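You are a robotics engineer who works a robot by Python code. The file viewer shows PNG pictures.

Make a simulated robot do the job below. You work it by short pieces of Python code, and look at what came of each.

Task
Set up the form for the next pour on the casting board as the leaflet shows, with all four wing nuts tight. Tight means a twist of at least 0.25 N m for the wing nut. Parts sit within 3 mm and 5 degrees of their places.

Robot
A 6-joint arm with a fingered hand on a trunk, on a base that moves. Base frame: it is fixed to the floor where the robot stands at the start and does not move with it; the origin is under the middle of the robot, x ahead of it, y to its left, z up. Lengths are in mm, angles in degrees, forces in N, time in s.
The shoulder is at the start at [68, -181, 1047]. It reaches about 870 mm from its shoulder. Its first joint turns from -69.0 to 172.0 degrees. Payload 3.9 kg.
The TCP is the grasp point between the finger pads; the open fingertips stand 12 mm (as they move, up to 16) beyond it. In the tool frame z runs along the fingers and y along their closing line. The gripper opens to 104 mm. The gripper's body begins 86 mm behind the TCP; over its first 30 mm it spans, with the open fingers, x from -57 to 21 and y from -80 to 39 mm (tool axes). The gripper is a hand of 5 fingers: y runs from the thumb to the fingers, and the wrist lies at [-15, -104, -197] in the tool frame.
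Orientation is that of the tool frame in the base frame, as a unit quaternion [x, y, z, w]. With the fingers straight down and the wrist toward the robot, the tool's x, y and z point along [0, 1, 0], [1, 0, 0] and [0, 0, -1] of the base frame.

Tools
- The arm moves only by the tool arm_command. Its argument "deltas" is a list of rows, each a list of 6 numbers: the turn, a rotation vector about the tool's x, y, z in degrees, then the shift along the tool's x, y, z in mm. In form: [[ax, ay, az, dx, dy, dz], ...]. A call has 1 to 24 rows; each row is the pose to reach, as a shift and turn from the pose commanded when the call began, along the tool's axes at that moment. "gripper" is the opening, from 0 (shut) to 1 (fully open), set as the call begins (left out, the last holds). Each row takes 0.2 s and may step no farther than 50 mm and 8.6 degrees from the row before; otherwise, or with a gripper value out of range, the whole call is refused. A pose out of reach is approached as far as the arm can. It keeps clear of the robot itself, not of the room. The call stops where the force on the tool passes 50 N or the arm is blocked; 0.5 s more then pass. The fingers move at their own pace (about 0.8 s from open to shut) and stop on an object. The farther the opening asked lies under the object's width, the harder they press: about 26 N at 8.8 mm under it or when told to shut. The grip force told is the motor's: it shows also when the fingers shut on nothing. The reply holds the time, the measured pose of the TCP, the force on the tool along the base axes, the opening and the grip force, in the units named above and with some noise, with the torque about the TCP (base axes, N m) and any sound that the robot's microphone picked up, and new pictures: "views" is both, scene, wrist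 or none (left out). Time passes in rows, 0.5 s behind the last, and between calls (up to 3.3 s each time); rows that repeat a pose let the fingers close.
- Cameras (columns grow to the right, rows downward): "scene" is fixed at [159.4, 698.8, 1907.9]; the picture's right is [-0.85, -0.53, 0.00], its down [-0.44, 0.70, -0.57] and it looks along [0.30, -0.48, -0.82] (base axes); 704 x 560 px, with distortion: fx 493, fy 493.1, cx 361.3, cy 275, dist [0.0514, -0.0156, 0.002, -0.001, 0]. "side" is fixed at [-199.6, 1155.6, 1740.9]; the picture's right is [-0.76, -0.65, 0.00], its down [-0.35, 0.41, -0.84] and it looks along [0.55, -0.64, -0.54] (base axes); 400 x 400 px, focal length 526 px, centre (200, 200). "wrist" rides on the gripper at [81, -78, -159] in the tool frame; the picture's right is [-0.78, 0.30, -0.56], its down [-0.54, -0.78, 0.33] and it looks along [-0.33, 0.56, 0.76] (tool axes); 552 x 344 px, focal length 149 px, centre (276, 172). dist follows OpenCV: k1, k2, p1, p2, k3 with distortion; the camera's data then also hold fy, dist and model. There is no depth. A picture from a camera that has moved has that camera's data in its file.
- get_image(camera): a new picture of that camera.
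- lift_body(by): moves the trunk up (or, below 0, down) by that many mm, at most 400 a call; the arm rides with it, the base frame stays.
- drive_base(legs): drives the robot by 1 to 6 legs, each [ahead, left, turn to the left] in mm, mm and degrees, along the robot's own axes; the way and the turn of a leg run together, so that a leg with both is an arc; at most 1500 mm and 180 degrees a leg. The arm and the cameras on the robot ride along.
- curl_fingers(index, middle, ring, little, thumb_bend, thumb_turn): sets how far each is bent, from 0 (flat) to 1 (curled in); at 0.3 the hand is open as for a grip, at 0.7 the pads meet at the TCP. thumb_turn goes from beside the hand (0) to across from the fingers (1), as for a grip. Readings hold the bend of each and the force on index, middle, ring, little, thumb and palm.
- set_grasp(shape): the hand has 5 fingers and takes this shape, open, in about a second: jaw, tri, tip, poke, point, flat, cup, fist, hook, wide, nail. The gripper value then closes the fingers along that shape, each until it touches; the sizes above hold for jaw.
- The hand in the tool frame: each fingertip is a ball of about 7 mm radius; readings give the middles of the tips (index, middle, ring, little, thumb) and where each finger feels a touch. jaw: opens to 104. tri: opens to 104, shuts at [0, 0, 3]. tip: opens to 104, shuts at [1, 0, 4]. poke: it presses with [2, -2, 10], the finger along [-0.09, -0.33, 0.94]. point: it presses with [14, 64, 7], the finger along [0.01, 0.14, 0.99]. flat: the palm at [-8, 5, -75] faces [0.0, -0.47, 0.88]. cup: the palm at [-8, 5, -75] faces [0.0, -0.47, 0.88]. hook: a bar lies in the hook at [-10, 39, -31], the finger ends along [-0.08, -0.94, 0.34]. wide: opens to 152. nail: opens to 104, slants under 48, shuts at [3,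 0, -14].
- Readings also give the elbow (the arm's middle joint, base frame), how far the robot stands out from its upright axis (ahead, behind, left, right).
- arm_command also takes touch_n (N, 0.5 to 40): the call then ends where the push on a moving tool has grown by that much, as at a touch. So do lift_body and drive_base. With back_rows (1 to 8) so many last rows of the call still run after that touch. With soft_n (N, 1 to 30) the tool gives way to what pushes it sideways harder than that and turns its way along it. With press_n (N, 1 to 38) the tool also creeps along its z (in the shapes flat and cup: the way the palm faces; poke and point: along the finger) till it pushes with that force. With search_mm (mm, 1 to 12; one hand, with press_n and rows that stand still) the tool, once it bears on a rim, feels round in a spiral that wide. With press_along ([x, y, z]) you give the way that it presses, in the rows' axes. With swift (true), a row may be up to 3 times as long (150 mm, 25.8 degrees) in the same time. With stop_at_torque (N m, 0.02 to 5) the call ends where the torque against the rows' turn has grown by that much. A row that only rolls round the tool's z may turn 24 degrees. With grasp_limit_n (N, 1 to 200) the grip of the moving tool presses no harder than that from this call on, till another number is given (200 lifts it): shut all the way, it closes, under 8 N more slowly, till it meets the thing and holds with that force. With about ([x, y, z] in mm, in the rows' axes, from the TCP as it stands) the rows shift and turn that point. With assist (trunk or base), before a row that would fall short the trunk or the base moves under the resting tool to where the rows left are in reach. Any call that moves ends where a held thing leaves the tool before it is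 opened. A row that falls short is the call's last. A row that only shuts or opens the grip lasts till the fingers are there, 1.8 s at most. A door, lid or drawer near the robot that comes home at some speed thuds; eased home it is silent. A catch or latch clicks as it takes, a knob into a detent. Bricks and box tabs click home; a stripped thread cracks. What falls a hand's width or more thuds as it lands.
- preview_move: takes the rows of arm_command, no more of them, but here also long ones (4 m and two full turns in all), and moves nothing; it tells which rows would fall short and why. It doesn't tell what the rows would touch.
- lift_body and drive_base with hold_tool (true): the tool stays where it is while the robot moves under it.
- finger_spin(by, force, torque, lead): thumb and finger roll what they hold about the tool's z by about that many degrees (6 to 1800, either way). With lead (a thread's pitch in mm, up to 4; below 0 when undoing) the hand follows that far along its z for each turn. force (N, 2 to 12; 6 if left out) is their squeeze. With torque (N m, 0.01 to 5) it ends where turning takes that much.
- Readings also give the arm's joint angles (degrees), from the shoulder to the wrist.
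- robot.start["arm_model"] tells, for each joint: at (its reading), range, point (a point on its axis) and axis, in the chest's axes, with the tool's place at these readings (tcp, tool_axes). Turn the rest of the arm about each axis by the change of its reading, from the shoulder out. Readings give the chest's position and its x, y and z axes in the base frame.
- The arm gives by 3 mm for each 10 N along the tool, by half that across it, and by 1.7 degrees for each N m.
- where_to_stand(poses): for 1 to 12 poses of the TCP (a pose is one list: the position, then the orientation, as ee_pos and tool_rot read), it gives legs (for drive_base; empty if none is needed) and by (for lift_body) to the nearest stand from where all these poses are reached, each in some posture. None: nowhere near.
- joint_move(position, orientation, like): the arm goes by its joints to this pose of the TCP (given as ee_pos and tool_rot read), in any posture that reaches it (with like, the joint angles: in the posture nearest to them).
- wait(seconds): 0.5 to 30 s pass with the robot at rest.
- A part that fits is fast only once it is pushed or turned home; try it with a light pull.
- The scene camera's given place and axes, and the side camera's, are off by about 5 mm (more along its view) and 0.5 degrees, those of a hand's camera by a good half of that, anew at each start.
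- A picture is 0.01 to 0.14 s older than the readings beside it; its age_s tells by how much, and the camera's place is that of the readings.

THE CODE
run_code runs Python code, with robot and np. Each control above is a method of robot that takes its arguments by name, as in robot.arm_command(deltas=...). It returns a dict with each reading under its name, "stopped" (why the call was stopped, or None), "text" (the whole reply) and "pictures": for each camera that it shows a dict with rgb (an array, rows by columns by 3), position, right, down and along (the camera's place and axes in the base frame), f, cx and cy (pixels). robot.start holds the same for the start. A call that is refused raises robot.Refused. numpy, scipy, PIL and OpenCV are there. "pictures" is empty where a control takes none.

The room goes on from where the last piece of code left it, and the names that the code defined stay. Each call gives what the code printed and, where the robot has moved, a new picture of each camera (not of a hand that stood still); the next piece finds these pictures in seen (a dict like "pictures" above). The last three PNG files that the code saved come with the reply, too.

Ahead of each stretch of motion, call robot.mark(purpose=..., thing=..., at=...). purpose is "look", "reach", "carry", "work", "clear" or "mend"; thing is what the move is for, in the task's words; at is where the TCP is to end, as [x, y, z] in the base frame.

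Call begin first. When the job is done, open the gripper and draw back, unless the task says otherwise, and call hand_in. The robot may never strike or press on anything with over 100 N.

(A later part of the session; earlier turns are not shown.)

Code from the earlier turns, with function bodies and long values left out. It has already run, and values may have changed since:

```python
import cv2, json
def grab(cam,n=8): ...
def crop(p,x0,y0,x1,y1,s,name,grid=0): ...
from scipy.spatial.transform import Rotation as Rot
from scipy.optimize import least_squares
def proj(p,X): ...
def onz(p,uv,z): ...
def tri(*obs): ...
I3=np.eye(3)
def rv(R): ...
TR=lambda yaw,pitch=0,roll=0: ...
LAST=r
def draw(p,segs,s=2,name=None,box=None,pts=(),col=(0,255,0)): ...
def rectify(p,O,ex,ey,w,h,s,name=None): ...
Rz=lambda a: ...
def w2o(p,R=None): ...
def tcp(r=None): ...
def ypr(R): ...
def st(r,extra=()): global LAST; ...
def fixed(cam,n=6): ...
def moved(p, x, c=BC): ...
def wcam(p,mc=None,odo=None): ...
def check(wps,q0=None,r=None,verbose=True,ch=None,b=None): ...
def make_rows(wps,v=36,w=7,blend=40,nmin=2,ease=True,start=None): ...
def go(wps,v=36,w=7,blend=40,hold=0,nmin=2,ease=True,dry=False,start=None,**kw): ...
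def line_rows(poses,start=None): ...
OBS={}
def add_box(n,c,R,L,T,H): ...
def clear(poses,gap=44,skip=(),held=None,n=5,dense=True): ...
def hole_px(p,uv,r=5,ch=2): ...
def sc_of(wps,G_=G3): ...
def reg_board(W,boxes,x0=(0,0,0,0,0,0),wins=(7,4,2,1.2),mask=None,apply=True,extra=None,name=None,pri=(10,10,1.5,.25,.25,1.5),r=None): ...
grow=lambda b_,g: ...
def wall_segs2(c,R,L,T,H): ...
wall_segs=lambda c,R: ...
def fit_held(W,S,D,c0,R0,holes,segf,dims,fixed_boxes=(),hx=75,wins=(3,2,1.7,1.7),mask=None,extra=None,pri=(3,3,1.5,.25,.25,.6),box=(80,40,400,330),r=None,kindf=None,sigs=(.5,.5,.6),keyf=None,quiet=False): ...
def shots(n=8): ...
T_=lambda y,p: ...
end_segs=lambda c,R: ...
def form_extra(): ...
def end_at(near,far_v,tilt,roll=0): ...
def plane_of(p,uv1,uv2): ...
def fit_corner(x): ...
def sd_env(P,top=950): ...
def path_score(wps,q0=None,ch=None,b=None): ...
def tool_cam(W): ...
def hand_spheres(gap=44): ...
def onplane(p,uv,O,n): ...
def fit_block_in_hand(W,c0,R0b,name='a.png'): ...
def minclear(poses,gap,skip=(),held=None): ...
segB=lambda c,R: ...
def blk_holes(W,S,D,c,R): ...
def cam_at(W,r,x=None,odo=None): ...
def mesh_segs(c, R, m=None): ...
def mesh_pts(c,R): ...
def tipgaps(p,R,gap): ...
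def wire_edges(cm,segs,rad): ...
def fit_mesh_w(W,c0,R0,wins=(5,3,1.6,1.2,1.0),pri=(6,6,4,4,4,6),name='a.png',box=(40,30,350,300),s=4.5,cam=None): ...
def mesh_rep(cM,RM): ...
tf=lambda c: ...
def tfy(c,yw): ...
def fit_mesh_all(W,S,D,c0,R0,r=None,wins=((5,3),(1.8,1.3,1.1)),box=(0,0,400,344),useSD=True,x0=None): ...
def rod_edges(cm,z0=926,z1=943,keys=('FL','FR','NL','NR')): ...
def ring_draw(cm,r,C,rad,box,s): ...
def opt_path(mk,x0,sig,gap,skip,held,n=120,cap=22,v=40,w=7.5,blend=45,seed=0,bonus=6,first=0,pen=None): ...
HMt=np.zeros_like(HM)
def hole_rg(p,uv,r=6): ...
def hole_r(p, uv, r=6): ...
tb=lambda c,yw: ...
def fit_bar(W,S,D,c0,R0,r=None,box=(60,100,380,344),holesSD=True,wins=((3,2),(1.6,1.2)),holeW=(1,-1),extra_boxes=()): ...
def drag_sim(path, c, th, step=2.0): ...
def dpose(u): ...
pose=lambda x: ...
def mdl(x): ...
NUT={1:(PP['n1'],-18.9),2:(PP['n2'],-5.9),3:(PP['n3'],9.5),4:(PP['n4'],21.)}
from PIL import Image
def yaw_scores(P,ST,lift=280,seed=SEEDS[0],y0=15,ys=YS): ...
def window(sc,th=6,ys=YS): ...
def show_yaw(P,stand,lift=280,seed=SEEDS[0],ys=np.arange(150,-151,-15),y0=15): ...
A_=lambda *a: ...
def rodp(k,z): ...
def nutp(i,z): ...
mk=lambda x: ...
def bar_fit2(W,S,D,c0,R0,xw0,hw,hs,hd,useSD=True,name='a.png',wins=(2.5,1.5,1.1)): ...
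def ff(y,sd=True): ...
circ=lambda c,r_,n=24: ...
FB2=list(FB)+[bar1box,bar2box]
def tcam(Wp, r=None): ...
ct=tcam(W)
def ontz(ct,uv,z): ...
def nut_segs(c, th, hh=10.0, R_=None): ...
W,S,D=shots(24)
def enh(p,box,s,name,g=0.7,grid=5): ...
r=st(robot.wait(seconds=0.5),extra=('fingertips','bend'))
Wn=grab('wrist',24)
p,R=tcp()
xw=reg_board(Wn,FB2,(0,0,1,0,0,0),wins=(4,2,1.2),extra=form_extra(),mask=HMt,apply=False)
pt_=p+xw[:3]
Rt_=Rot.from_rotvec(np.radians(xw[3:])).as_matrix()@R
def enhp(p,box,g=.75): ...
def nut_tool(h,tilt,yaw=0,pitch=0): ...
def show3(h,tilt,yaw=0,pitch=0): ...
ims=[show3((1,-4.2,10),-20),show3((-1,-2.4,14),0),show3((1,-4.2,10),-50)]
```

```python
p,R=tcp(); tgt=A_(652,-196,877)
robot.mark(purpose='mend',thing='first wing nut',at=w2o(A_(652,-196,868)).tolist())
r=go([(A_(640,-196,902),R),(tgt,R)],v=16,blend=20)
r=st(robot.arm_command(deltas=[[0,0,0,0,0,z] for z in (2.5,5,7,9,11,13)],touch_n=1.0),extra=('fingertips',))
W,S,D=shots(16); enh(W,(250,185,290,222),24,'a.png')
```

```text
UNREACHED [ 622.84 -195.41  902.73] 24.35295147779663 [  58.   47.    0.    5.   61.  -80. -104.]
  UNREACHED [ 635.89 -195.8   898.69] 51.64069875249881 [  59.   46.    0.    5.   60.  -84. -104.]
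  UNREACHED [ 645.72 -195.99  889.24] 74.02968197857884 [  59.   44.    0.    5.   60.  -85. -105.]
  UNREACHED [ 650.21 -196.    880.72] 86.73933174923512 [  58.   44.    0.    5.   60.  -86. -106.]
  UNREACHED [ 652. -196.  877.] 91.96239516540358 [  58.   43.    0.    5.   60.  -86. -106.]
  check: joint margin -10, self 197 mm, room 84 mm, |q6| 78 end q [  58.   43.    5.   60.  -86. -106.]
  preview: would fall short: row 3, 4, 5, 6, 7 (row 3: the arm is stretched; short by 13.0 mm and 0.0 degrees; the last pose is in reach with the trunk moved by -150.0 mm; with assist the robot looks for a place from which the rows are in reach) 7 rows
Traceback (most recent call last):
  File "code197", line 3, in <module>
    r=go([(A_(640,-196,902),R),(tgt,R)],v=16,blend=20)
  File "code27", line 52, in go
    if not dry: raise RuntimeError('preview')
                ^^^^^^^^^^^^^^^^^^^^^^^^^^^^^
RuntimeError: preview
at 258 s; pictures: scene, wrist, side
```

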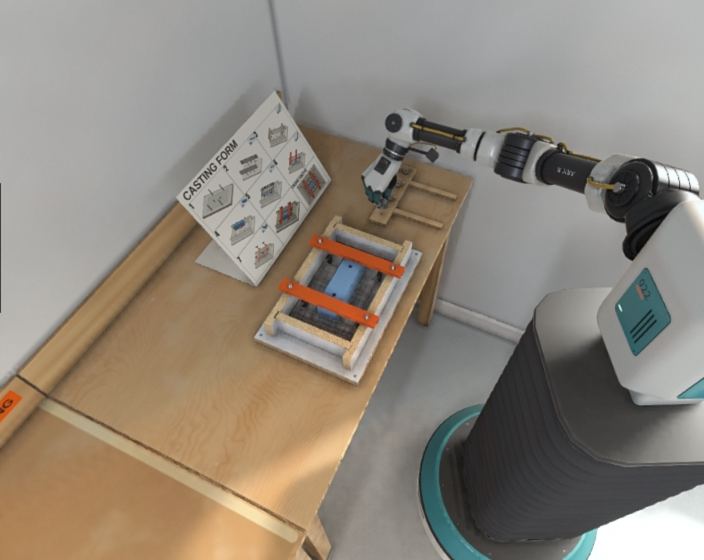

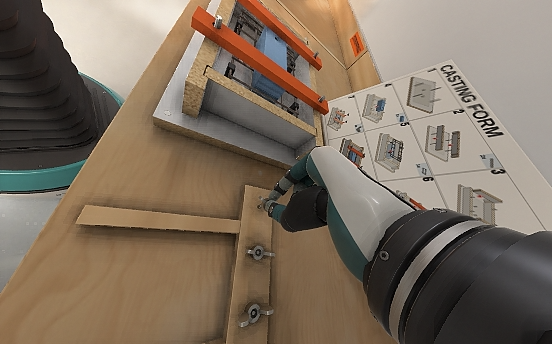

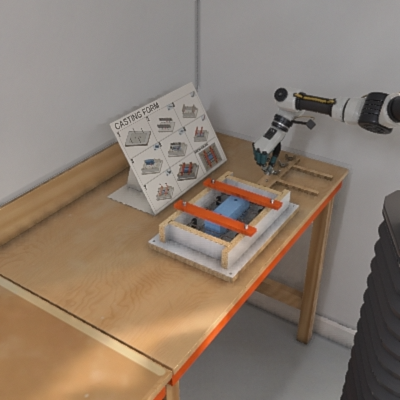

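```python
cw=wcam(Wn); print([onz(cw,u,860).round() for u in ((239,219),(85,203),(240,231),(245,184),(272,189))])
tgt=A_(535,-178,877)
clear([(p,R),(A_(545,-181,902),R),(tgt,R),(tgt-[0,0,10],R)],30,('nuts','table'))
robot.mark(purpose='mend',thing='first wing nut',at=w2o(A_(535,-178,868)).tolist())
r=go([(A_(545,-181,902),R),(tgt,R)],v=16,blend=20)
r=st(robot.arm_command(deltas=[[0,0,0,0,0,z] for z in (2.5,5,7,9,11,13)],touch_n=1.0),extra=('fingertips',))
W,S,D=shots(16); a=enh(W,(250,185,290,222),24,'a.png')
```

```text
[array([ 563., -217.,  860.]), array([ 420., -216.,  860.]), array([ 567., -232.,  860.]), array([ 566., -166.,  860.]), array([ 614., -164.,  860.])]
  clear: [('board', 27, [6, 40, -24]), ('eR', 61, [6, 40, -24]), ('wN', 70, [6, 40, -24]), ('wF', 74, [-26, 40, -27]), ('mesh', 99, [6, 40, -24])]
  check: joint margin 36, self 198 mm, room 75 mm, |q6| 63 end q [ -4.  63.  70. 102. -63. -75.]
stop: stopped in row 4: the held thing left the tool; the commanded pose is now the measured one | t 259.1 | tcp [ 563.2 -184.5  902. ] ypr [71.08 -0.09 -0.24] | F [-0.4, -0.5, -1.2] M [0.0, 0.04, 0.02] | gap 0.1 grip 5.2 [0.0, 0.0, 0.1, 0.0, 0.0, 0.1] | q [5.7, 61.4, 0.0, 65.0, 97.2, -70.2, -74.1] | base [-27.  153.8  27.6]
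    joints allow a turn about the tool's z of : [30.0, -30.0]
    stopped in row 4 : the held thing left the tool; the commanded pose is now the measured one
stop: None | t 261.7 | tcp [ 563.2 -186.   887.6] ypr [71.2  -0.09 -0.24] | F [-0.3, 0.0, 0.3] M [0.01, -0.02, -0.02] | gap 0.1 grip 8.9 [0.1, 0.0, 0.0, 0.0, 0.0, 0.0] | q [7.2, 59.3, 0.0, 62.5, 95.3, -70.6, -76.0] | base [-27.  153.8  27.6]
    fingertips : [[0.7, 3.7, 4.0], [-7.6, -3.9, -54.1], [-25.4, -7.5, -61.5], [-36.5, -7.2, -66.9], [-1.9, -5.1, 3.4]]
    joints allow a turn about the tool's z of : [40.0, -20.0]
at 262 s; pictures: scene, wrist, side, a.png
```

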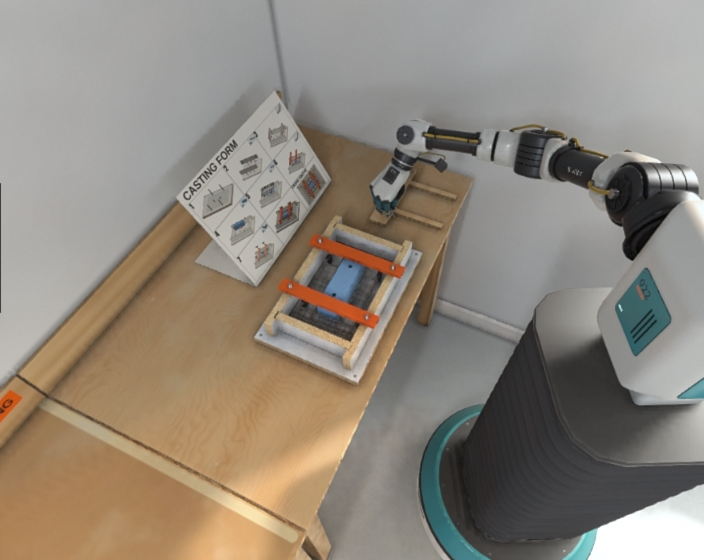

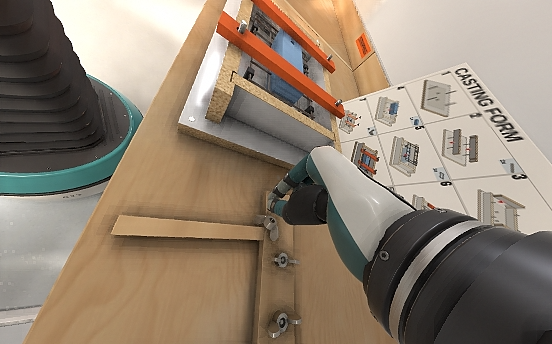

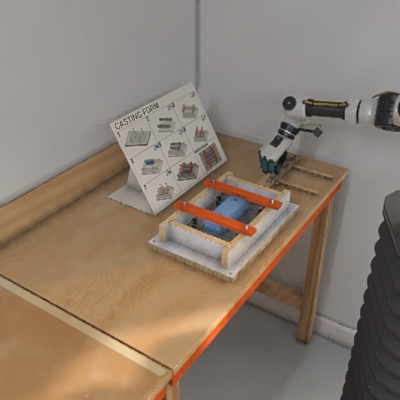

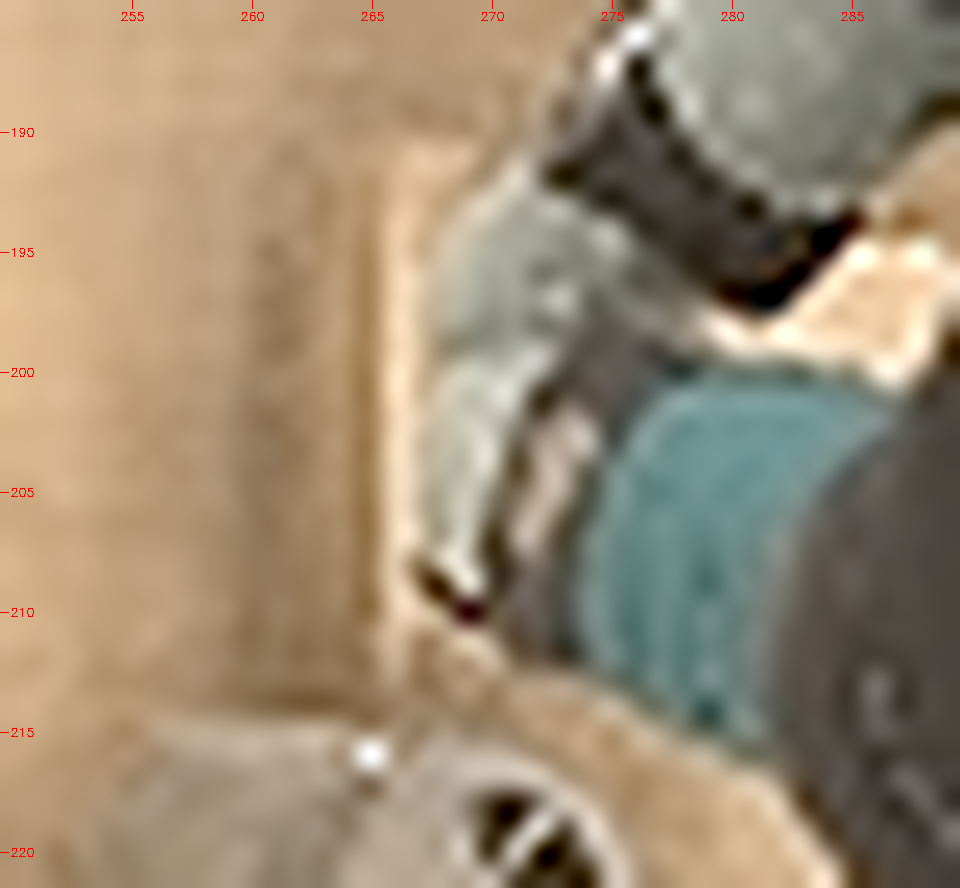

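```python
W,S,D=shots(24); Wa,ra=W,LAST
a=enh(W,(250,200,295,250),20,'a.png'); a=enh(S,(372,192,402,222),30,'s.png'); a=enh(D,(258,162,288,190),32,'d.png')
```

```text
at 262 s; pictures: a.png, s.png, d.png
```

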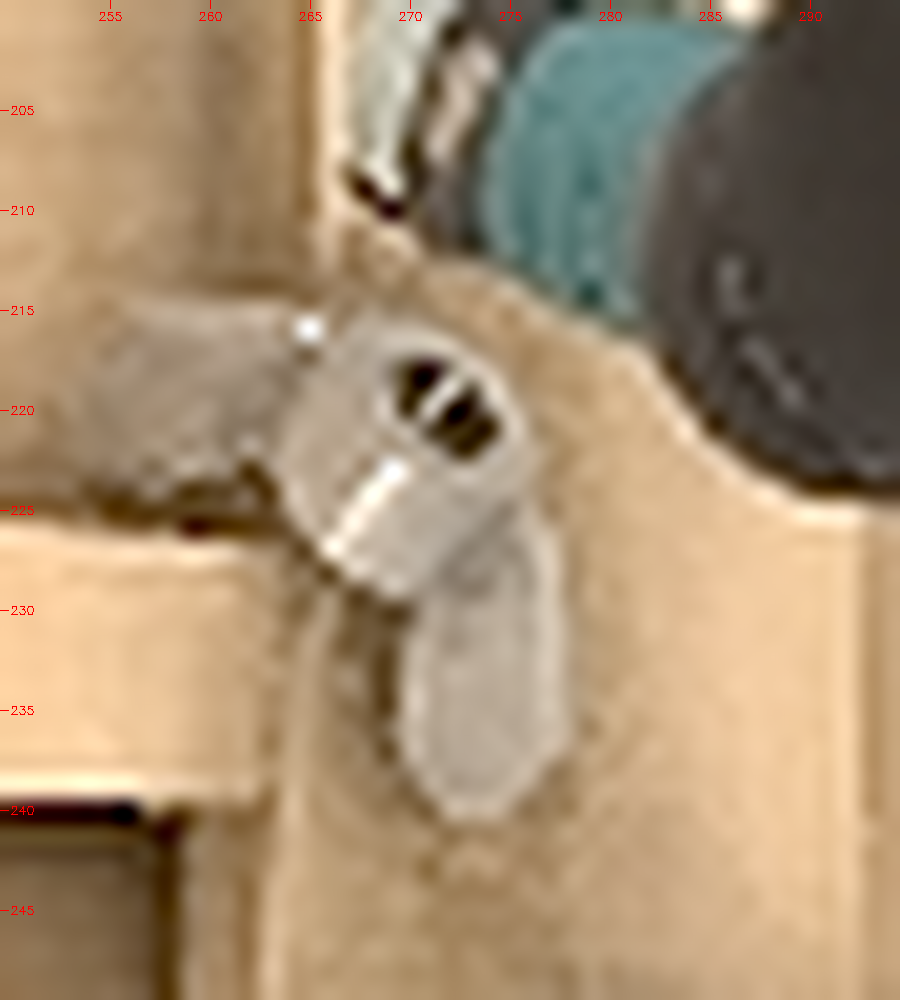

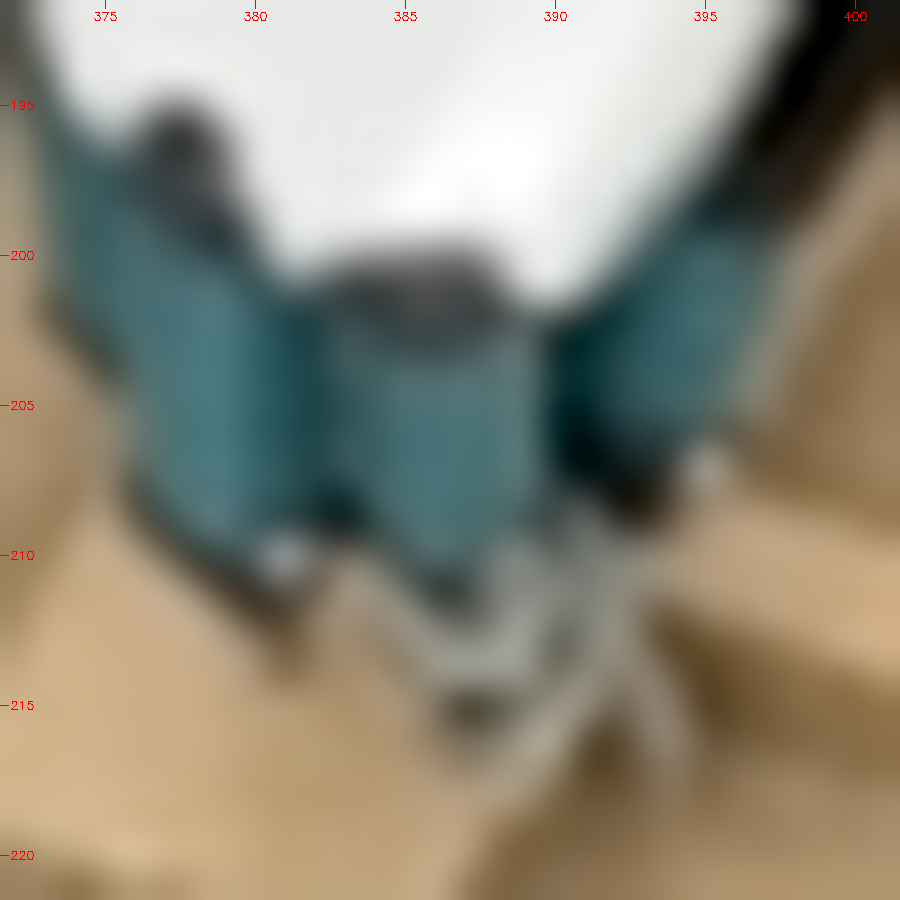

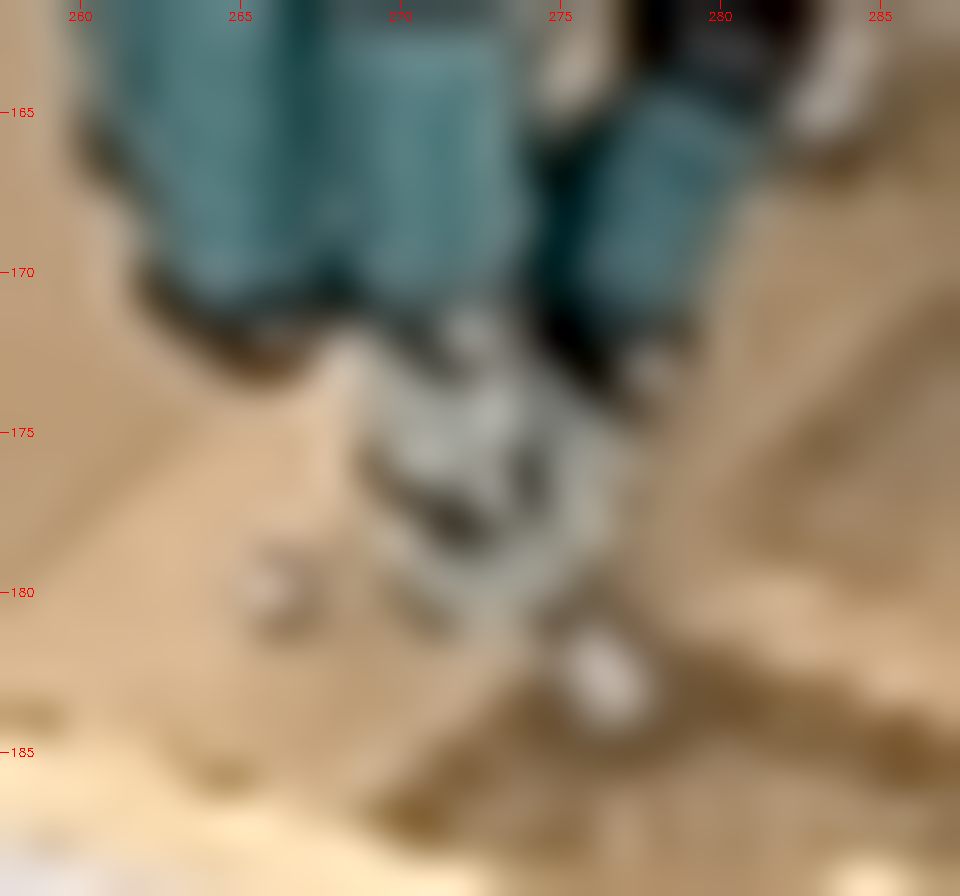

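```python
p,R=tcp(); cw=wcam(Wa); xwa=reg_board(Wa,FB2,(0,0,1,0,0,0),wins=(4,2,1.2),extra=form_extra(),mask=HMt,apply=False); cma=moved(cw,xwa,p)
print('plank edge',[onz(cma,u,862).round(1) for u in ((265.5,191),(265.5,212),(264,245))],'strip',[onz(cma,u,858).round(1) for u in ((251,226),(262,226.7),(251,239.3))])
print('wing B',tri((cma,A_(256.5,219.5)),(S,A_(393.6,216)),(D,A_(276.5,182.6))))
print('bore',[onz(cma,(271.8,219.8),z).round(1) for z in (866,868,870,872)])
print('wing A',[onz(cma,(273.5,236),z).round(1) for z in (863,866,870)])
print('nuts',[onz(cma,u,870).round(1) for u in ((283.5,259.5),(281.5,322))])
im=rectify(enhp(cma,(250,200,295,250)),A_(620,-160,867),A_(0,-1,0),A_(-1,0,0),100,85,12)
for k in range(0,100,10): cv2.line(im,(k*12,0),(k*12,12),(255,0,0),1); cv2.putText(im,str(-160-k),(k*12,26),0,.5,(255,0,0),1)
for k in range(0,85,10): cv2.line(im,(0,k*12),(12,k*12),(255,0,0),1); cv2.putText(im,str(620-k),(14,k*12+5),0,.5,(255,0,0),1)
Image.fromarray(im).save('a.png'); print(cma['position'])
```

```text
x [ 0.83  0.14  1.68 -0.13 -0.39  0.12] sd [0.18 0.24 0.34 0.07 0.08 0.06]
   edges [(0, 4, 0.45), (1, 6, -0.6), (2, 15, -0.17), (5, 52, 0.01), (6, 60, 0.02), (8, 23, 0.19), (9, 7, -0.15), (11, 10, -0.18), (12, 12, -0.48), (14, 5, 0.08), (16, 1, -0.07), (19, 1, 1.08), (20, 14, -0.04), (22, 12, 0.09), (23, 9, 0.06), (24, 1, -0.42), (26, 2, 0.56)]
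plank edge [array([ 565., -167.,  862.]), array([ 567.1, -197.1,  862. ]), array([ 567.8, -238.6,  862. ])] strip [array([ 548.9, -216.7,  858. ]), array([ 565.3, -216.4,  858. ]), array([ 550.6, -232.5,  858. ])]
wing B (array([ 558.95, -206.72,  856.71]), [[1.48, -0.61], [0.11, -0.69], [0.43, 0.84]])
bore [array([ 575.6, -207.1,  866. ]), array([ 574.3, -207.4,  868. ]), array([ 573. , -207.7,  870. ]), array([ 571.7, -207.9,  872. ])]
wing A [array([ 581.3, -227.4,  863. ]), array([ 579.3, -227.5,  866. ]), array([ 576.7, -227.6,  870. ])]
nuts [array([ 593.3, -254.7,  870. ]), array([ 591.3, -314.7,  870. ])]
[ 459.83 -232.42 1046.98]
at 262 s; pictures: a.png
```

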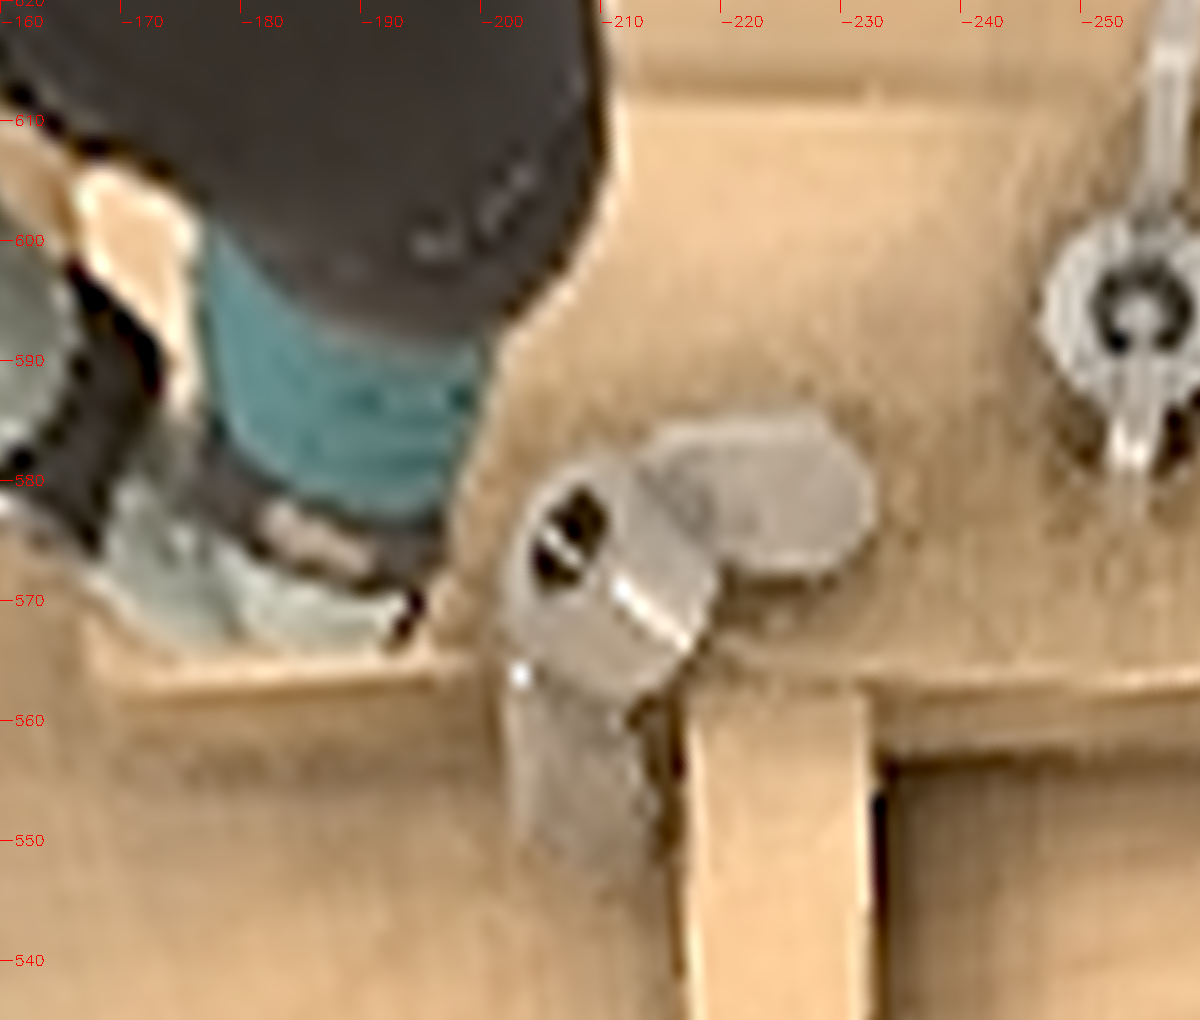

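```python
def seg_d(P,poly):
    # distance of 2D points to a polyline
    P=np.atleast_2d(P); A=poly[:-1]; B=poly[1:]; d=B-A; t=np.clip(((P[:,None]-A)*d).sum(-1)/((d*d).sum(-1)+1e-12),0,1)
    return np.linalg.norm(P[:,None]-(A+t[...,None]*d),axis=-1).min(1)
def hull2(uv):
    h=cv2.convexHull(uv.astype(np.float32)).reshape(-1,2).astype(float); idx=cv2.convexHull(uv.astype(np.float32),returnPoints=False).ravel(); return uv[np.r_[idx,idx[0]]]
def wing_poly(w):
    # stadium: root point (r0,z0), tip-circle centre (rc,zc), radius a
    rc,zc,a,ang=w; t=np.radians(ang)+np.linspace(-np.pi/2,np.pi/2,9); d=A_(np.cos(np.radians(ang)),np.sin(np.radians(ang)))
    arc=np.c_[rc+a*np.cos(t),zc+a*np.sin(t)]; return np.vstack([arc[0]-d*14,arc,arc[-1]-d*10])
aa=np.linspace(0,2*np.pi,37)
def nut_proj(cam,c,Rn,hh,w,th=3.2):
    L=lambda X: proj(cam,c+np.array(X)@Rn.T); ring=lambda r_,z: np.c_[r_*np.cos(aa),r_*np.sin(aa),np.full(len(aa),z)]
    P=wing_poly(w); wg=lambda s_: hull2(L(np.vstack([np.c_[s_*P[:,0],np.full(len(P),y_),P[:,1]] for y_ in(-th/2,th/2)])))
    return dict(hub=hull2(L(np.vstack([ring(8,0),ring(8,hh)]))),bore=L(ring(4,0)),A=wg(1),B=wg(-1))
obs=dict(hub=[(263.2,222),(264,225),(266.2,227.6),(269.3,229.4),(276.5,222.5),(275.3,219),(272.5,216.2),(268.5,215)],
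 bore=[(269.2,218.5),(270.5,217.2),(272.8,218.2),(274.6,220.8),(272.8,222.6),(270.3,221)],
 A=[(277.4,227),(277.8,232),(278,236),(275.5,239.7),(273,240.8),(270.6,239),(269.5,235),(270,231)],
 B=[(263,214.5),(259.5,214.3),(256.5,214.5),(254,217),(252.7,220.5),(255,224),(259,224.3)])
def fn(y):
    Rn=Rot.from_rotvec(y[3:6]).as_matrix(); m=nut_proj(cma,y[:3],Rn,y[6],y[7:11])
    r_=[seg_d(np.array(v),m[k])/.35 for k,v in obs.items()]
    wb=y[:3]+Rn@[-y[7],0,y[8]]
    r_+=[[(y[6]-8)/1,(y[7]+y[9]-19.5)/.6,(y[8]+y[9]-20)/1,(y[10]-50)/10],(proj(S,wb)[0]-[393.6,216])/1.,(proj(D,wb)[0]-[276.5,182.6])/1.]
    return np.concatenate(r_)
best=None
for zz in (-.2,-.55,-.8):
  for xz in (0,.4):
    zax=A_(-.65,-.6,zz); zax/=np.linalg.norm(zax); xax=A_(.6,-.7,xz); xax-=zax*(xax@zax); xax/=np.linalg.norm(xax); R0n=np.c_[xax,np.cross(zax,xax),zax]
    so=least_squares(fn,np.r_[573,-207.7,870,rv(R0n),8,14,14.5,5.5,50])
    if best is None or so.cost<best.cost: best=so
y=best.x; cN=y[:3]; RN=Rot.from_rotvec(y[3:6]).as_matrix(); print(best.cost,y.round(2)); print(RN.round(2)); print(best.fun.round(1))
HH=y[6]; WG=y[7:11]
for nm,X in (('wingA',[y[7],0,y[8]]),('wingB',[-y[7],0,y[8]]),('top',[0,0,HH])): print(nm,(cN+RN@X).round(1))
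P=wing_poly(WG); allp={s_:cN+np.vstack([np.c_[s_*P[:,0],np.full(len(P),y_),P[:,1]] for y_ in(-1.6,1.6)])@RN.T for s_ in(1,-1)}
print({s_:v[v[:,2].argmin()].round(1) for s_,v in allp.items()})
hb=cN+np.vstack([np.c_[8*np.cos(aa),8*np.sin(aa),np.full(37,z)] for z in(0,HH)])@RN.T; print('hub low',hb[hb[:,2].argmin()].round(1))
WPROF=[tuple(q) for q in P]; sg=nut_segs(cN,0,HH,RN)
bw,bs,bd=(248,206,288,246),(380,202,402,224),(264,168,286,190)
Image.fromarray(np.hstack([cv2.resize(x_,(600,600)) for x_ in (draw(enhp(cma,bw),sg,15,None,box=bw),draw(enhp(S,bs),sg,27,None,box=bs),draw(enhp(D,bd),sg,27,None,box=bd))])).save('a.png')
```

```text
16.846293751146447 [ 569.17 -208.75  876.13    2.3    -1.03    0.17    8.59   15.24   15.96    5.45   56.8 ]
[[ 0.69 -0.71 -0.13]
 [-0.64 -0.52 -0.57]
 [ 0.34  0.47 -0.81]]
[ 0.4  0.2  0.1  0.3  0.9  0.1  0.1  0.3  0.4  0.8  0.8  0.9  0.2  0.2  0.6  1.   0.5  1.1  0.9  0.1  0.7  1.3  1.2  1.3  2.5  0.4  0.4  1.3  1.3  0.6  2.
  1.4  0.7  1.1 -1.1  1.3  0.5]
wingA [ 577.7 -227.6  868.4]
wingB [ 556.6 -208.2  858. ]
top [ 568.1 -213.7  869.2]
{1: array([ 577.4, -229.1,  862.9]), -1: array([ 555.1, -208. ,  852.5])}
hub low [ 568.9 -207.2  864.5]
at 262 s; pictures: a.png
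```

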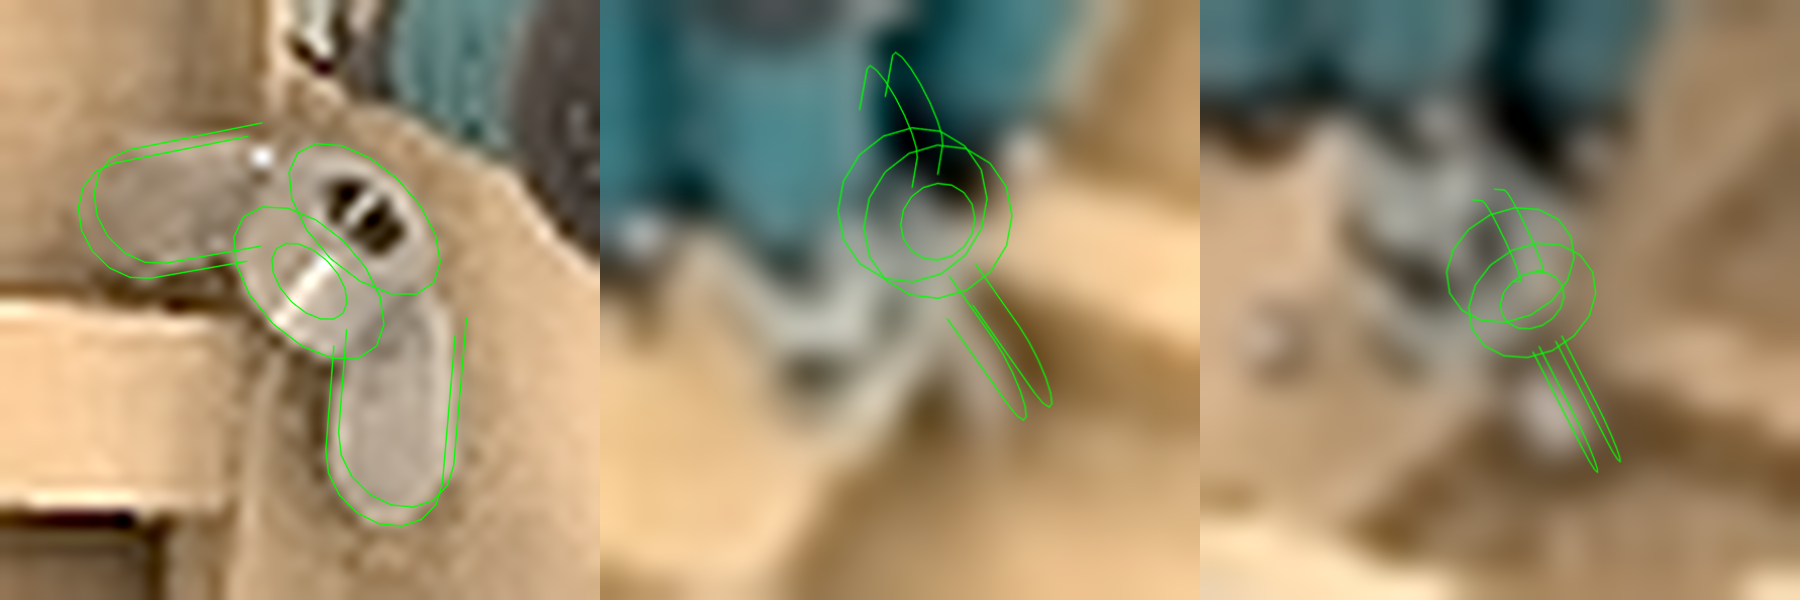

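```python
def hand_spheres(gap=44):   # tip shape
    g=gap/2+7.; sp=[]
    t=A_(.3,g,3.8); k1=A_(5,min(max(g+17,34),64),-23); k2=A_(7,34,-66)
    for a_,b_ in((t,k1),(k1,k2)): sp+=[(a_+(b_-a_)*u,8+1.5*u if a_ is t else 9.5) for u in np.linspace(0,1,4)]
    for xx,dz in((-10,0),(-26,-2),(-42,-12)):
        ch=[A_(xx,34,-66+dz/2),A_(xx,30,-22+dz),A_(xx,4,-26+dz),A_(xx+2,-5,-52+dz)]
        for a_,b_ in zip(ch[:-1],ch[1:]): sp+=[(a_+(b_-a_)*u,9.5) for u in (0,.33,.67,1)]
    g+=.5; t=np.array([0,-g,3.]); k0=np.array([0,-np.interp(g,[8,28.5,59.5],[25,35,52]),-18]); k1=np.array([3,-np.interp(g,[8,28.5,59.5],[41,41.5,44]),-52]); k2=np.array([5,-27,-95])
    sp+=[(t+(k0-t)*u,8+1*u) for u in np.linspace(0,1,3)]+[(k0+(k1-k0)*u,9+3*u) for u in np.linspace(.25,1,4)]+[(k1+(k2-k1)*u,12+8*u) for u in np.linspace(.25,1,4)]
    for xx in(-41,-17,6): sp+=[(np.array([xx,22,-76])+np.array([0,-62,-48])*u,17+4*u) for u in np.linspace(0,1,5)]
    sp+=[(np.array([-15,-55,-132.]),36),(np.array([-15,-75,-160.]),40),(np.array([-15,-104,-197.]),52),(np.array([84,-83,-166.]),22),(np.array([50,-78,-162.]),10)]
    return np.array([s_[0] for s_ in sp]),np.array([s_[1] for s_ in sp])
OBS.pop('nuts',None)
add_box('plank',A_(590,-285,862),I3,47,240,12)
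for i in (2,3,4): add_box('n%d'%i,nutp(i,883),Rz(NUT[i][1]),41,16,21)
add_box('n1',A_(568,-214,881),Rz(-45),42,24,31)
WR=13.6; WH=13.6
def wing_pose(c,th,sg=-90,dz=0):
    # c: centre of the hub's bottom; the nut ends up at tool x=+WR, toward the camera
    R=TR(th+sg); return np.array(c)+[0,0,WH+dz]-R@[WR+.3,-.3,3.6],R
p,R=tcp(); g4=wing_pose(nutp(4,862),NUT[4][1]); print(g4[0],ypr(g4[1]))
h4=(g4[0]+[0,0,26],g4[1])
mk=lambda x:[(p+[x[0],x[1],x[2]],TR(71+x[3])),(A_(x[4],x[5],x[6]),TR(x[7])),(g4[0]+[x[8],x[9],48],TR(-69+x[10])),h4]
wps=opt_path(mk,[10,-5,35,-15,610,-290,935,0,5,5,10],[8,8,6,6,15,20,10,12,4,4,4],26,(),None,n=120,v=36,w=8,blend=30,first=2,cap=16)
rows,poses=make_rows(wps,36,8,30,2,True,None); print(np.array([np.r_[p_,ypr(R_)[0]] for p_,R_ in poses]).round(0)); q=check([tcp()]+poses); clear([tcp()]+poses,26)
print(np.abs(np.diff(q,axis=0)).max(0).round(0))
```

```text
[ 580.39 -380.8   879.2 ] [-69.   0.   0.]
[  -1.4   -14.24   39.81  -10.53  612.9  -267.2   921.24    6.44    7.02    5.3     9.52] (np.float64(26.5), (np.float64(14.13255520720563), 'n4'), 20)
[[ 563. -191.  903.   67.]
 [ 564. -201.  923.   59.]
 [ 570. -211.  926.   52.]
 [ 577. -220.  926.   44.]
 [ 584. -230.  925.   37.]
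 [ 591. -239.  924.   29.]
 [ 598. -248.  923.   22.]
 [ 606. -258.  922.   14.]
 [ 611. -268.  922.    7.]
 [ 610. -279.  922.   -1.]
 [ 607. -292.  923.   -9.]
 [ 604. -304.  923.  -16.]
 [ 601. -317.  924.  -24.]
 [ 598. -329.  925.  -31.]
 [ 595. -341.  925.  -39.]
 [ 592. -354.  926.  -46.]
 [ 590. -366.  927.  -54.]
 [ 586. -376.  921.  -61.]
 [ 582. -380.  910.  -67.]
 [ 580. -381.  905.  -69.]]
  check: joint margin 43, self 198 mm, room 87 mm, |q6| 35 end q [  4.  55.  59.  19. -68.  83.]
  clear: [('n1', -4, [0, -20, 3]), ('plank', 14, [0, 20, 4]), ('n4', 14, [0, 20, 4]), ('table', 26, [0, 20, 4]), ('n2', 28, [0, -20, 3])]
[6. 4. 0. 5. 5. 5. 7.]
at 262 s; pictures: none, as the robot has not moved
```

```python
def run(rows,**kw):
    ex=kw.pop('extra',()); ok=kw.pop('ok',False); r=st(robot.arm_command(deltas=rows,**kw),extra=ex)
    if r['stopped'] and not ok: raise RuntimeError('stopped')
    return r
robot.mark(purpose='reach',thing='wing nut 4',at=w2o(g4[0]).tolist())
wps=[(p+[-1,-6,42],TR(62)),(A_(612,-267,930),TR(6)),(g4[0]+[7,5,50],TR(-59)),h4]
rows,poses=make_rows(wps,36,8,30,2,True,None); check([tcp()]+poses); print(len(poses))
r=run(line_rows(poses[:2]))
r=run(line_rows(poses[2:]+[poses[-1]]),gripper=0.22)
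W,S,D=shots(12); a=enh(W,(235,175,300,240),15,'a.png')
```

```text
check: joint margin 43, self 198 mm, room 87 mm, |q6| 33 end q [  4.  55.  59.  19. -68.  83.]
20
stop: None | t 262.6 | tcp [ 563.  -194.2  927.4] ypr [59.59  0.    0.  ] | F [0.3, 0.6, 0.2] M [0.01, 0.01, 0.05] | gap 0.1 grip 9.8 [0.1, 0.1, 0.0, 0.0, 0.1, 0.0] | q [-7.6, 71.5, 0.0, 74.7, 106.2, -55.1, -60.4] | base [-27.  153.8  27.6]
    joints allow a turn about the tool's z of : [20.0, -40.0]
stop: None | t 266.6 | tcp [ 581.4 -381.1  905.9] ypr [-68.97   0.19  -0.17] | F [-0.2, -1.1, 0.1] M [0.02, -0.03, -0.02] | gap 22.6 grip 0.0 [0.1, 0.0, 0.0, 0.1, 0.0, 0.0] | q [2.3, 55.9, 0.0, 61.1, 19.8, -68.3, 84.3] | base [-27.  153.8  27.6]
    joints allow a turn about the tool's z of : [30.0, -50.0]
at 267 s; pictures: scene, wrist, side, a.png
```

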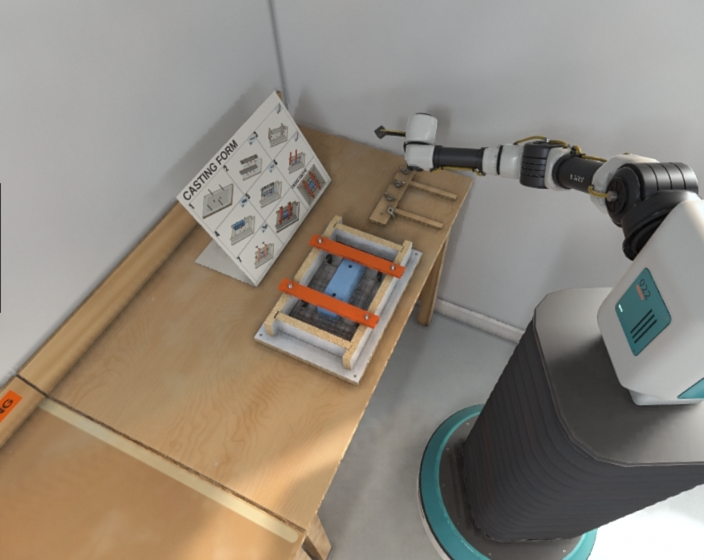

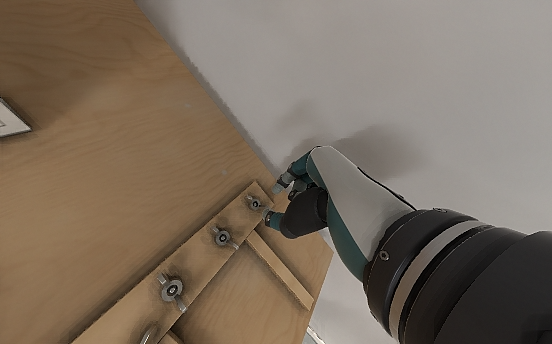

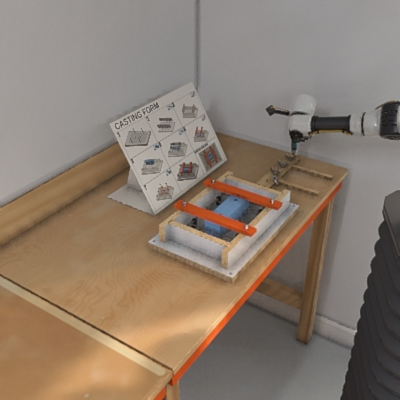

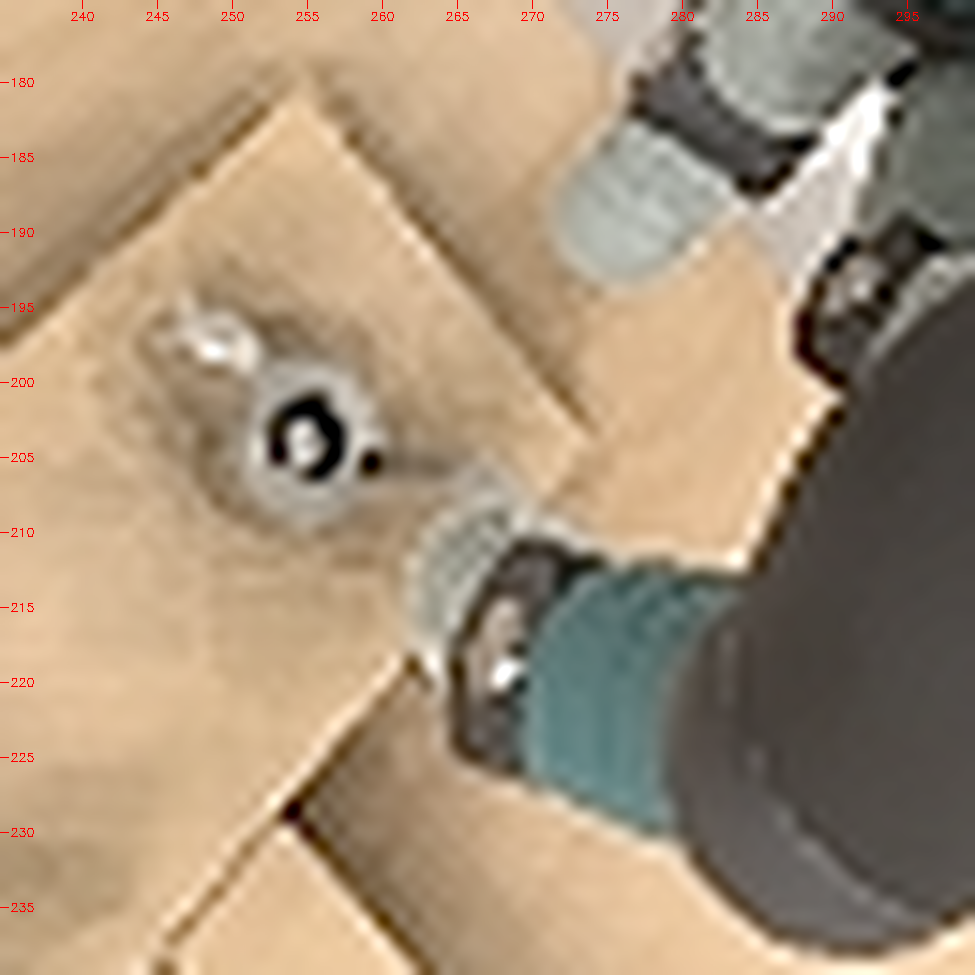

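```python
Sf,Df=fixed('scene',30),fixed('side',30); Wf,rf=W,LAST
def bore_px(p,uv,r=4.5):
    im=p['f32'].mean(-1); u,v=uv
    for it in range(8):
        iu,iv=int(round(u)),int(round(v)); n=int(r)+2; w_=im[iv-n:iv+n+1,iu-n:iu+n+1]; yy,xx=np.mgrid[iv-n:iv+n+1,iu-n:iu+n+1]
        rr=np.hypot(xx-u,yy-v); bg=np.median(w_[(rr>r-.7)&(rr<r+.7)]); d_=(w_<bg*.72)&(rr<r)
        hull=cv2.convexHull(np.c_[xx[d_],yy[d_]].astype(np.float32)); M=cv2.moments(hull); u,v=M['m10']/M['m00'],M['m01']/M['m00']
    return A_(u,v)
ct=tcam(W); b4=bore_px(W,(255,203.7),3.8); b3=bore_px(W,(223,237.5),5); b2=bore_px(W,(172,290),6.5); print(b4,b3,b2)
for z in (32,34,36,38):
    P=np.array([ontz(ct,u,z) for u in (b4,b3,b2)]); print(z,P[0].round(1),np.linalg.norm(np.diff(P,axis=0),axis=1).round(2))
WPROF=[(8,2),(19.3,12.3),(20,15.5),(18.5,19),(15.5,20.5),(12,19.5),(10,17.5),(6,8.3)]; HH=8.3
def nut_draw_tool(ct,Wp,h,yaw=0,tilt=0,pitch=0,name='a.png',box=(238,180,290,225),s=20,extra=()):
    Rn=Rot.from_euler('ZYX',[yaw,pitch,tilt],degrees=True).as_matrix()@np.diag([1,-1,-1.]); c=np.array(h)-Rn[:,2]*HH
    c_=dict(ct); c_['rgb']=Wp['rgb']; c_['f32']=Wp['f32']; return draw(enhp(c_,box),nut_segs(c,0,HH,Rn)+list(extra),s,name,box=box)
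a=nut_draw_tool(ct,W,ontz(ct,b4,35.5))
a=enh(Sf,(376,196,404,224),30,'s.png'); a=enh(Df,(262,166,288,192),32,'d.png')
```

```text
[254.98 203.48] [222.87 237.73] [172.31 290.63]
32 [10.5 -4.3 32. ] [58.65 59.  ]
34 [ 9.8 -3.5 34. ] [59.26 59.61]
36 [ 9.  -2.7 36. ] [59.87 60.23]
38 [ 8.3 -2.  38. ] [60.49 60.85]
at 267 s; pictures: a.png, s.png, d.png
```

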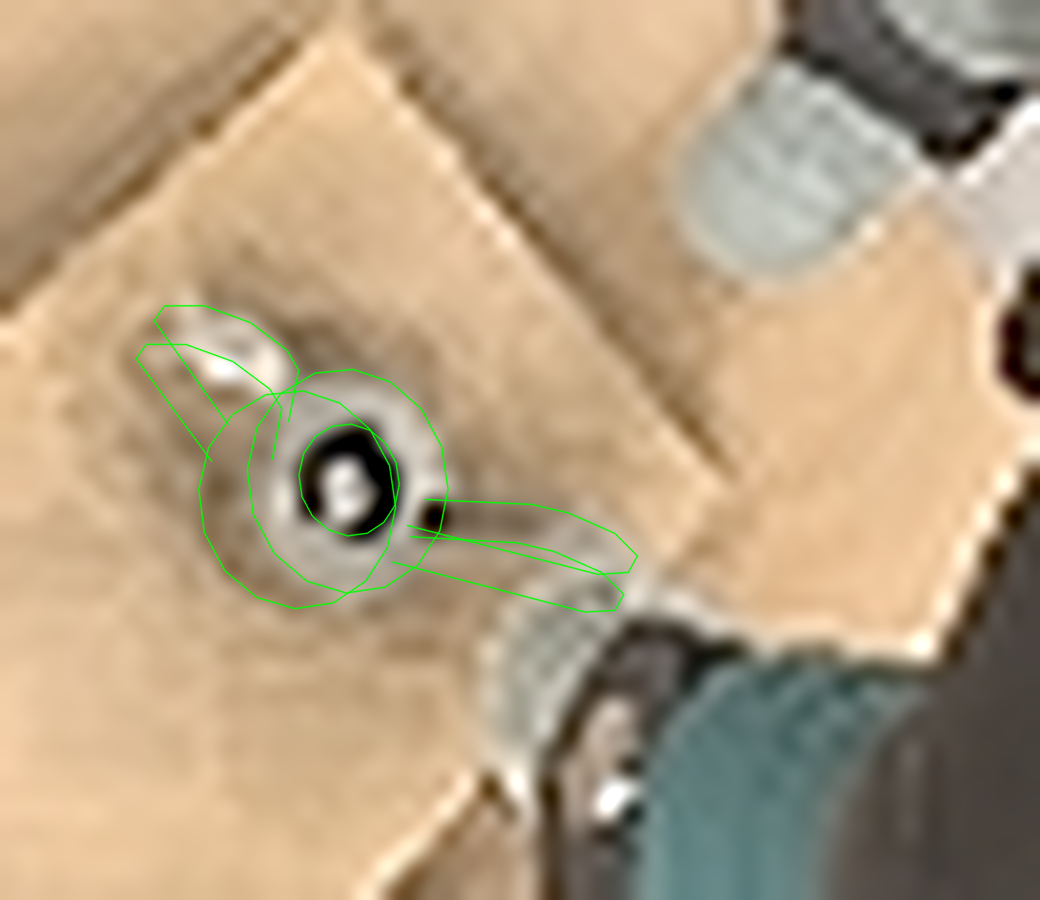

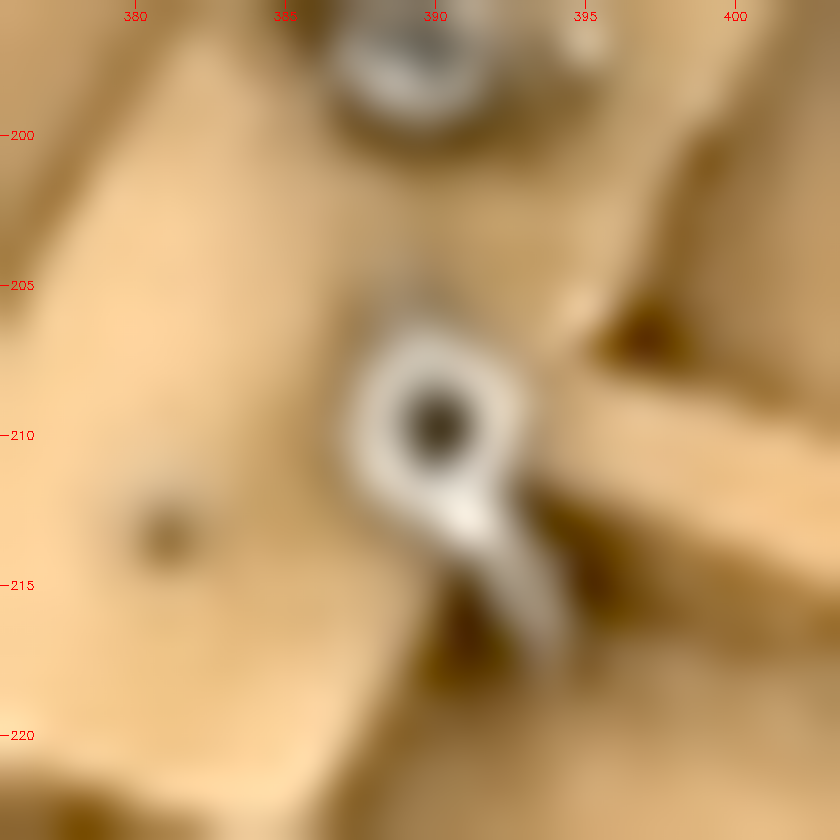

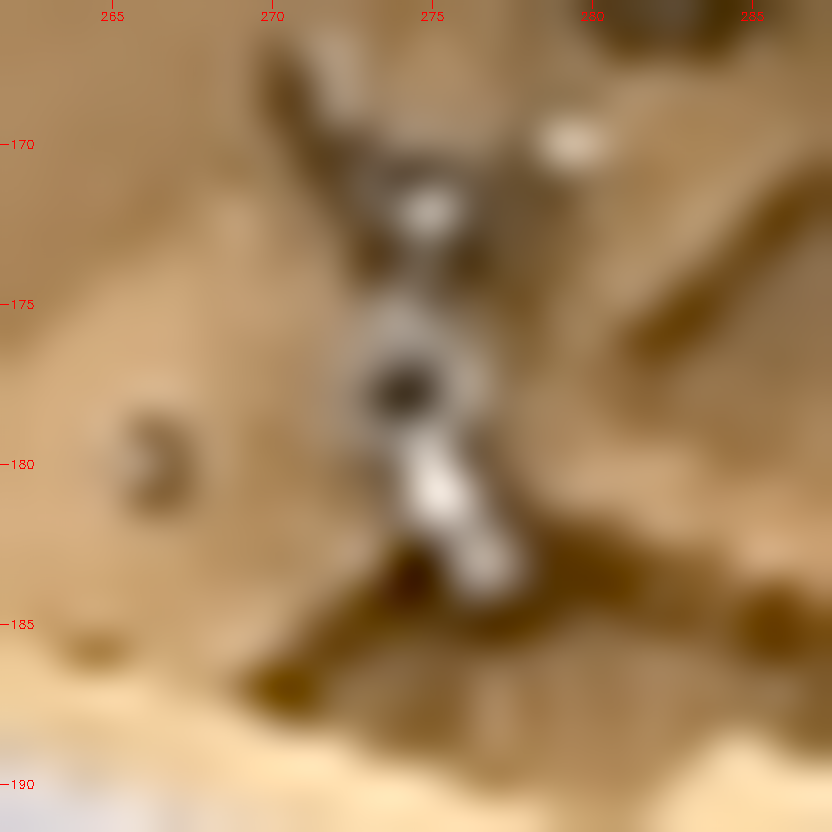

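```python
d=A_(9.1-13.9,-2.8+.3,35.8-8.9)
r=run([[0,0,0,d[0]*.8,d[1]*.8,9],[0,0,0,d[0],d[1],20],[0,0,0,*d],[0,0,0,*d]],extra=('fingertips',))
W=grab('wrist',12); ct=tcam(W)
b4=bore_px(W,proj(ct,[13.9,-.3,8.9])[0],4.3); b3=bore_px(W,proj(ct,A_(13.9,-.3,8.9)+ontz(ct,b3,35.8)-A_(9.1,-2.8,35.8))[0],5.5); print(b4,b3)
for z in (7,9,11):
    P=np.array([ontz(ct,u,z) for u in (b4,b3)]); print(z,P[0].round(1),np.linalg.norm(np.diff(P,axis=0),axis=1).round(2))
a=nut_draw_tool(ct,W,ontz(ct,b4,8.9))
```

```text
stop: None | t 267.6 | tcp [ 577.2 -381.7  877.6] ypr [-68.86   0.06  -0.25] | F [-0.8, 0.6, 0.7] M [0.0, 0.02, 0.01] | gap 22.6 grip 0.1 [0.0, 0.0, 0.1, 0.0, 0.0, 0.1] | q [3.9, 52.6, 0.0, 56.8, 16.5, -64.8, 83.7] | base [-27.  153.8  27.6]
    fingertips : [[0.3, 18.0, 3.6], [-7.5, -4.3, -47.9], [-24.7, -7.6, -54.3], [-35.8, -7.5, -61.8], [-0.3, -18.9, 2.8]]
    joints allow a turn about the tool's z of : [30.0, -50.0]
[261.77 197.37] [226.92 234.28]
7 [13.4 -2.2  7. ] [59.17]
9 [12.6 -1.3  9. ] [59.87]
11 [11.8 -0.4 11. ] [60.58]
at 268 s; pictures: scene, wrist, side, a.png
```

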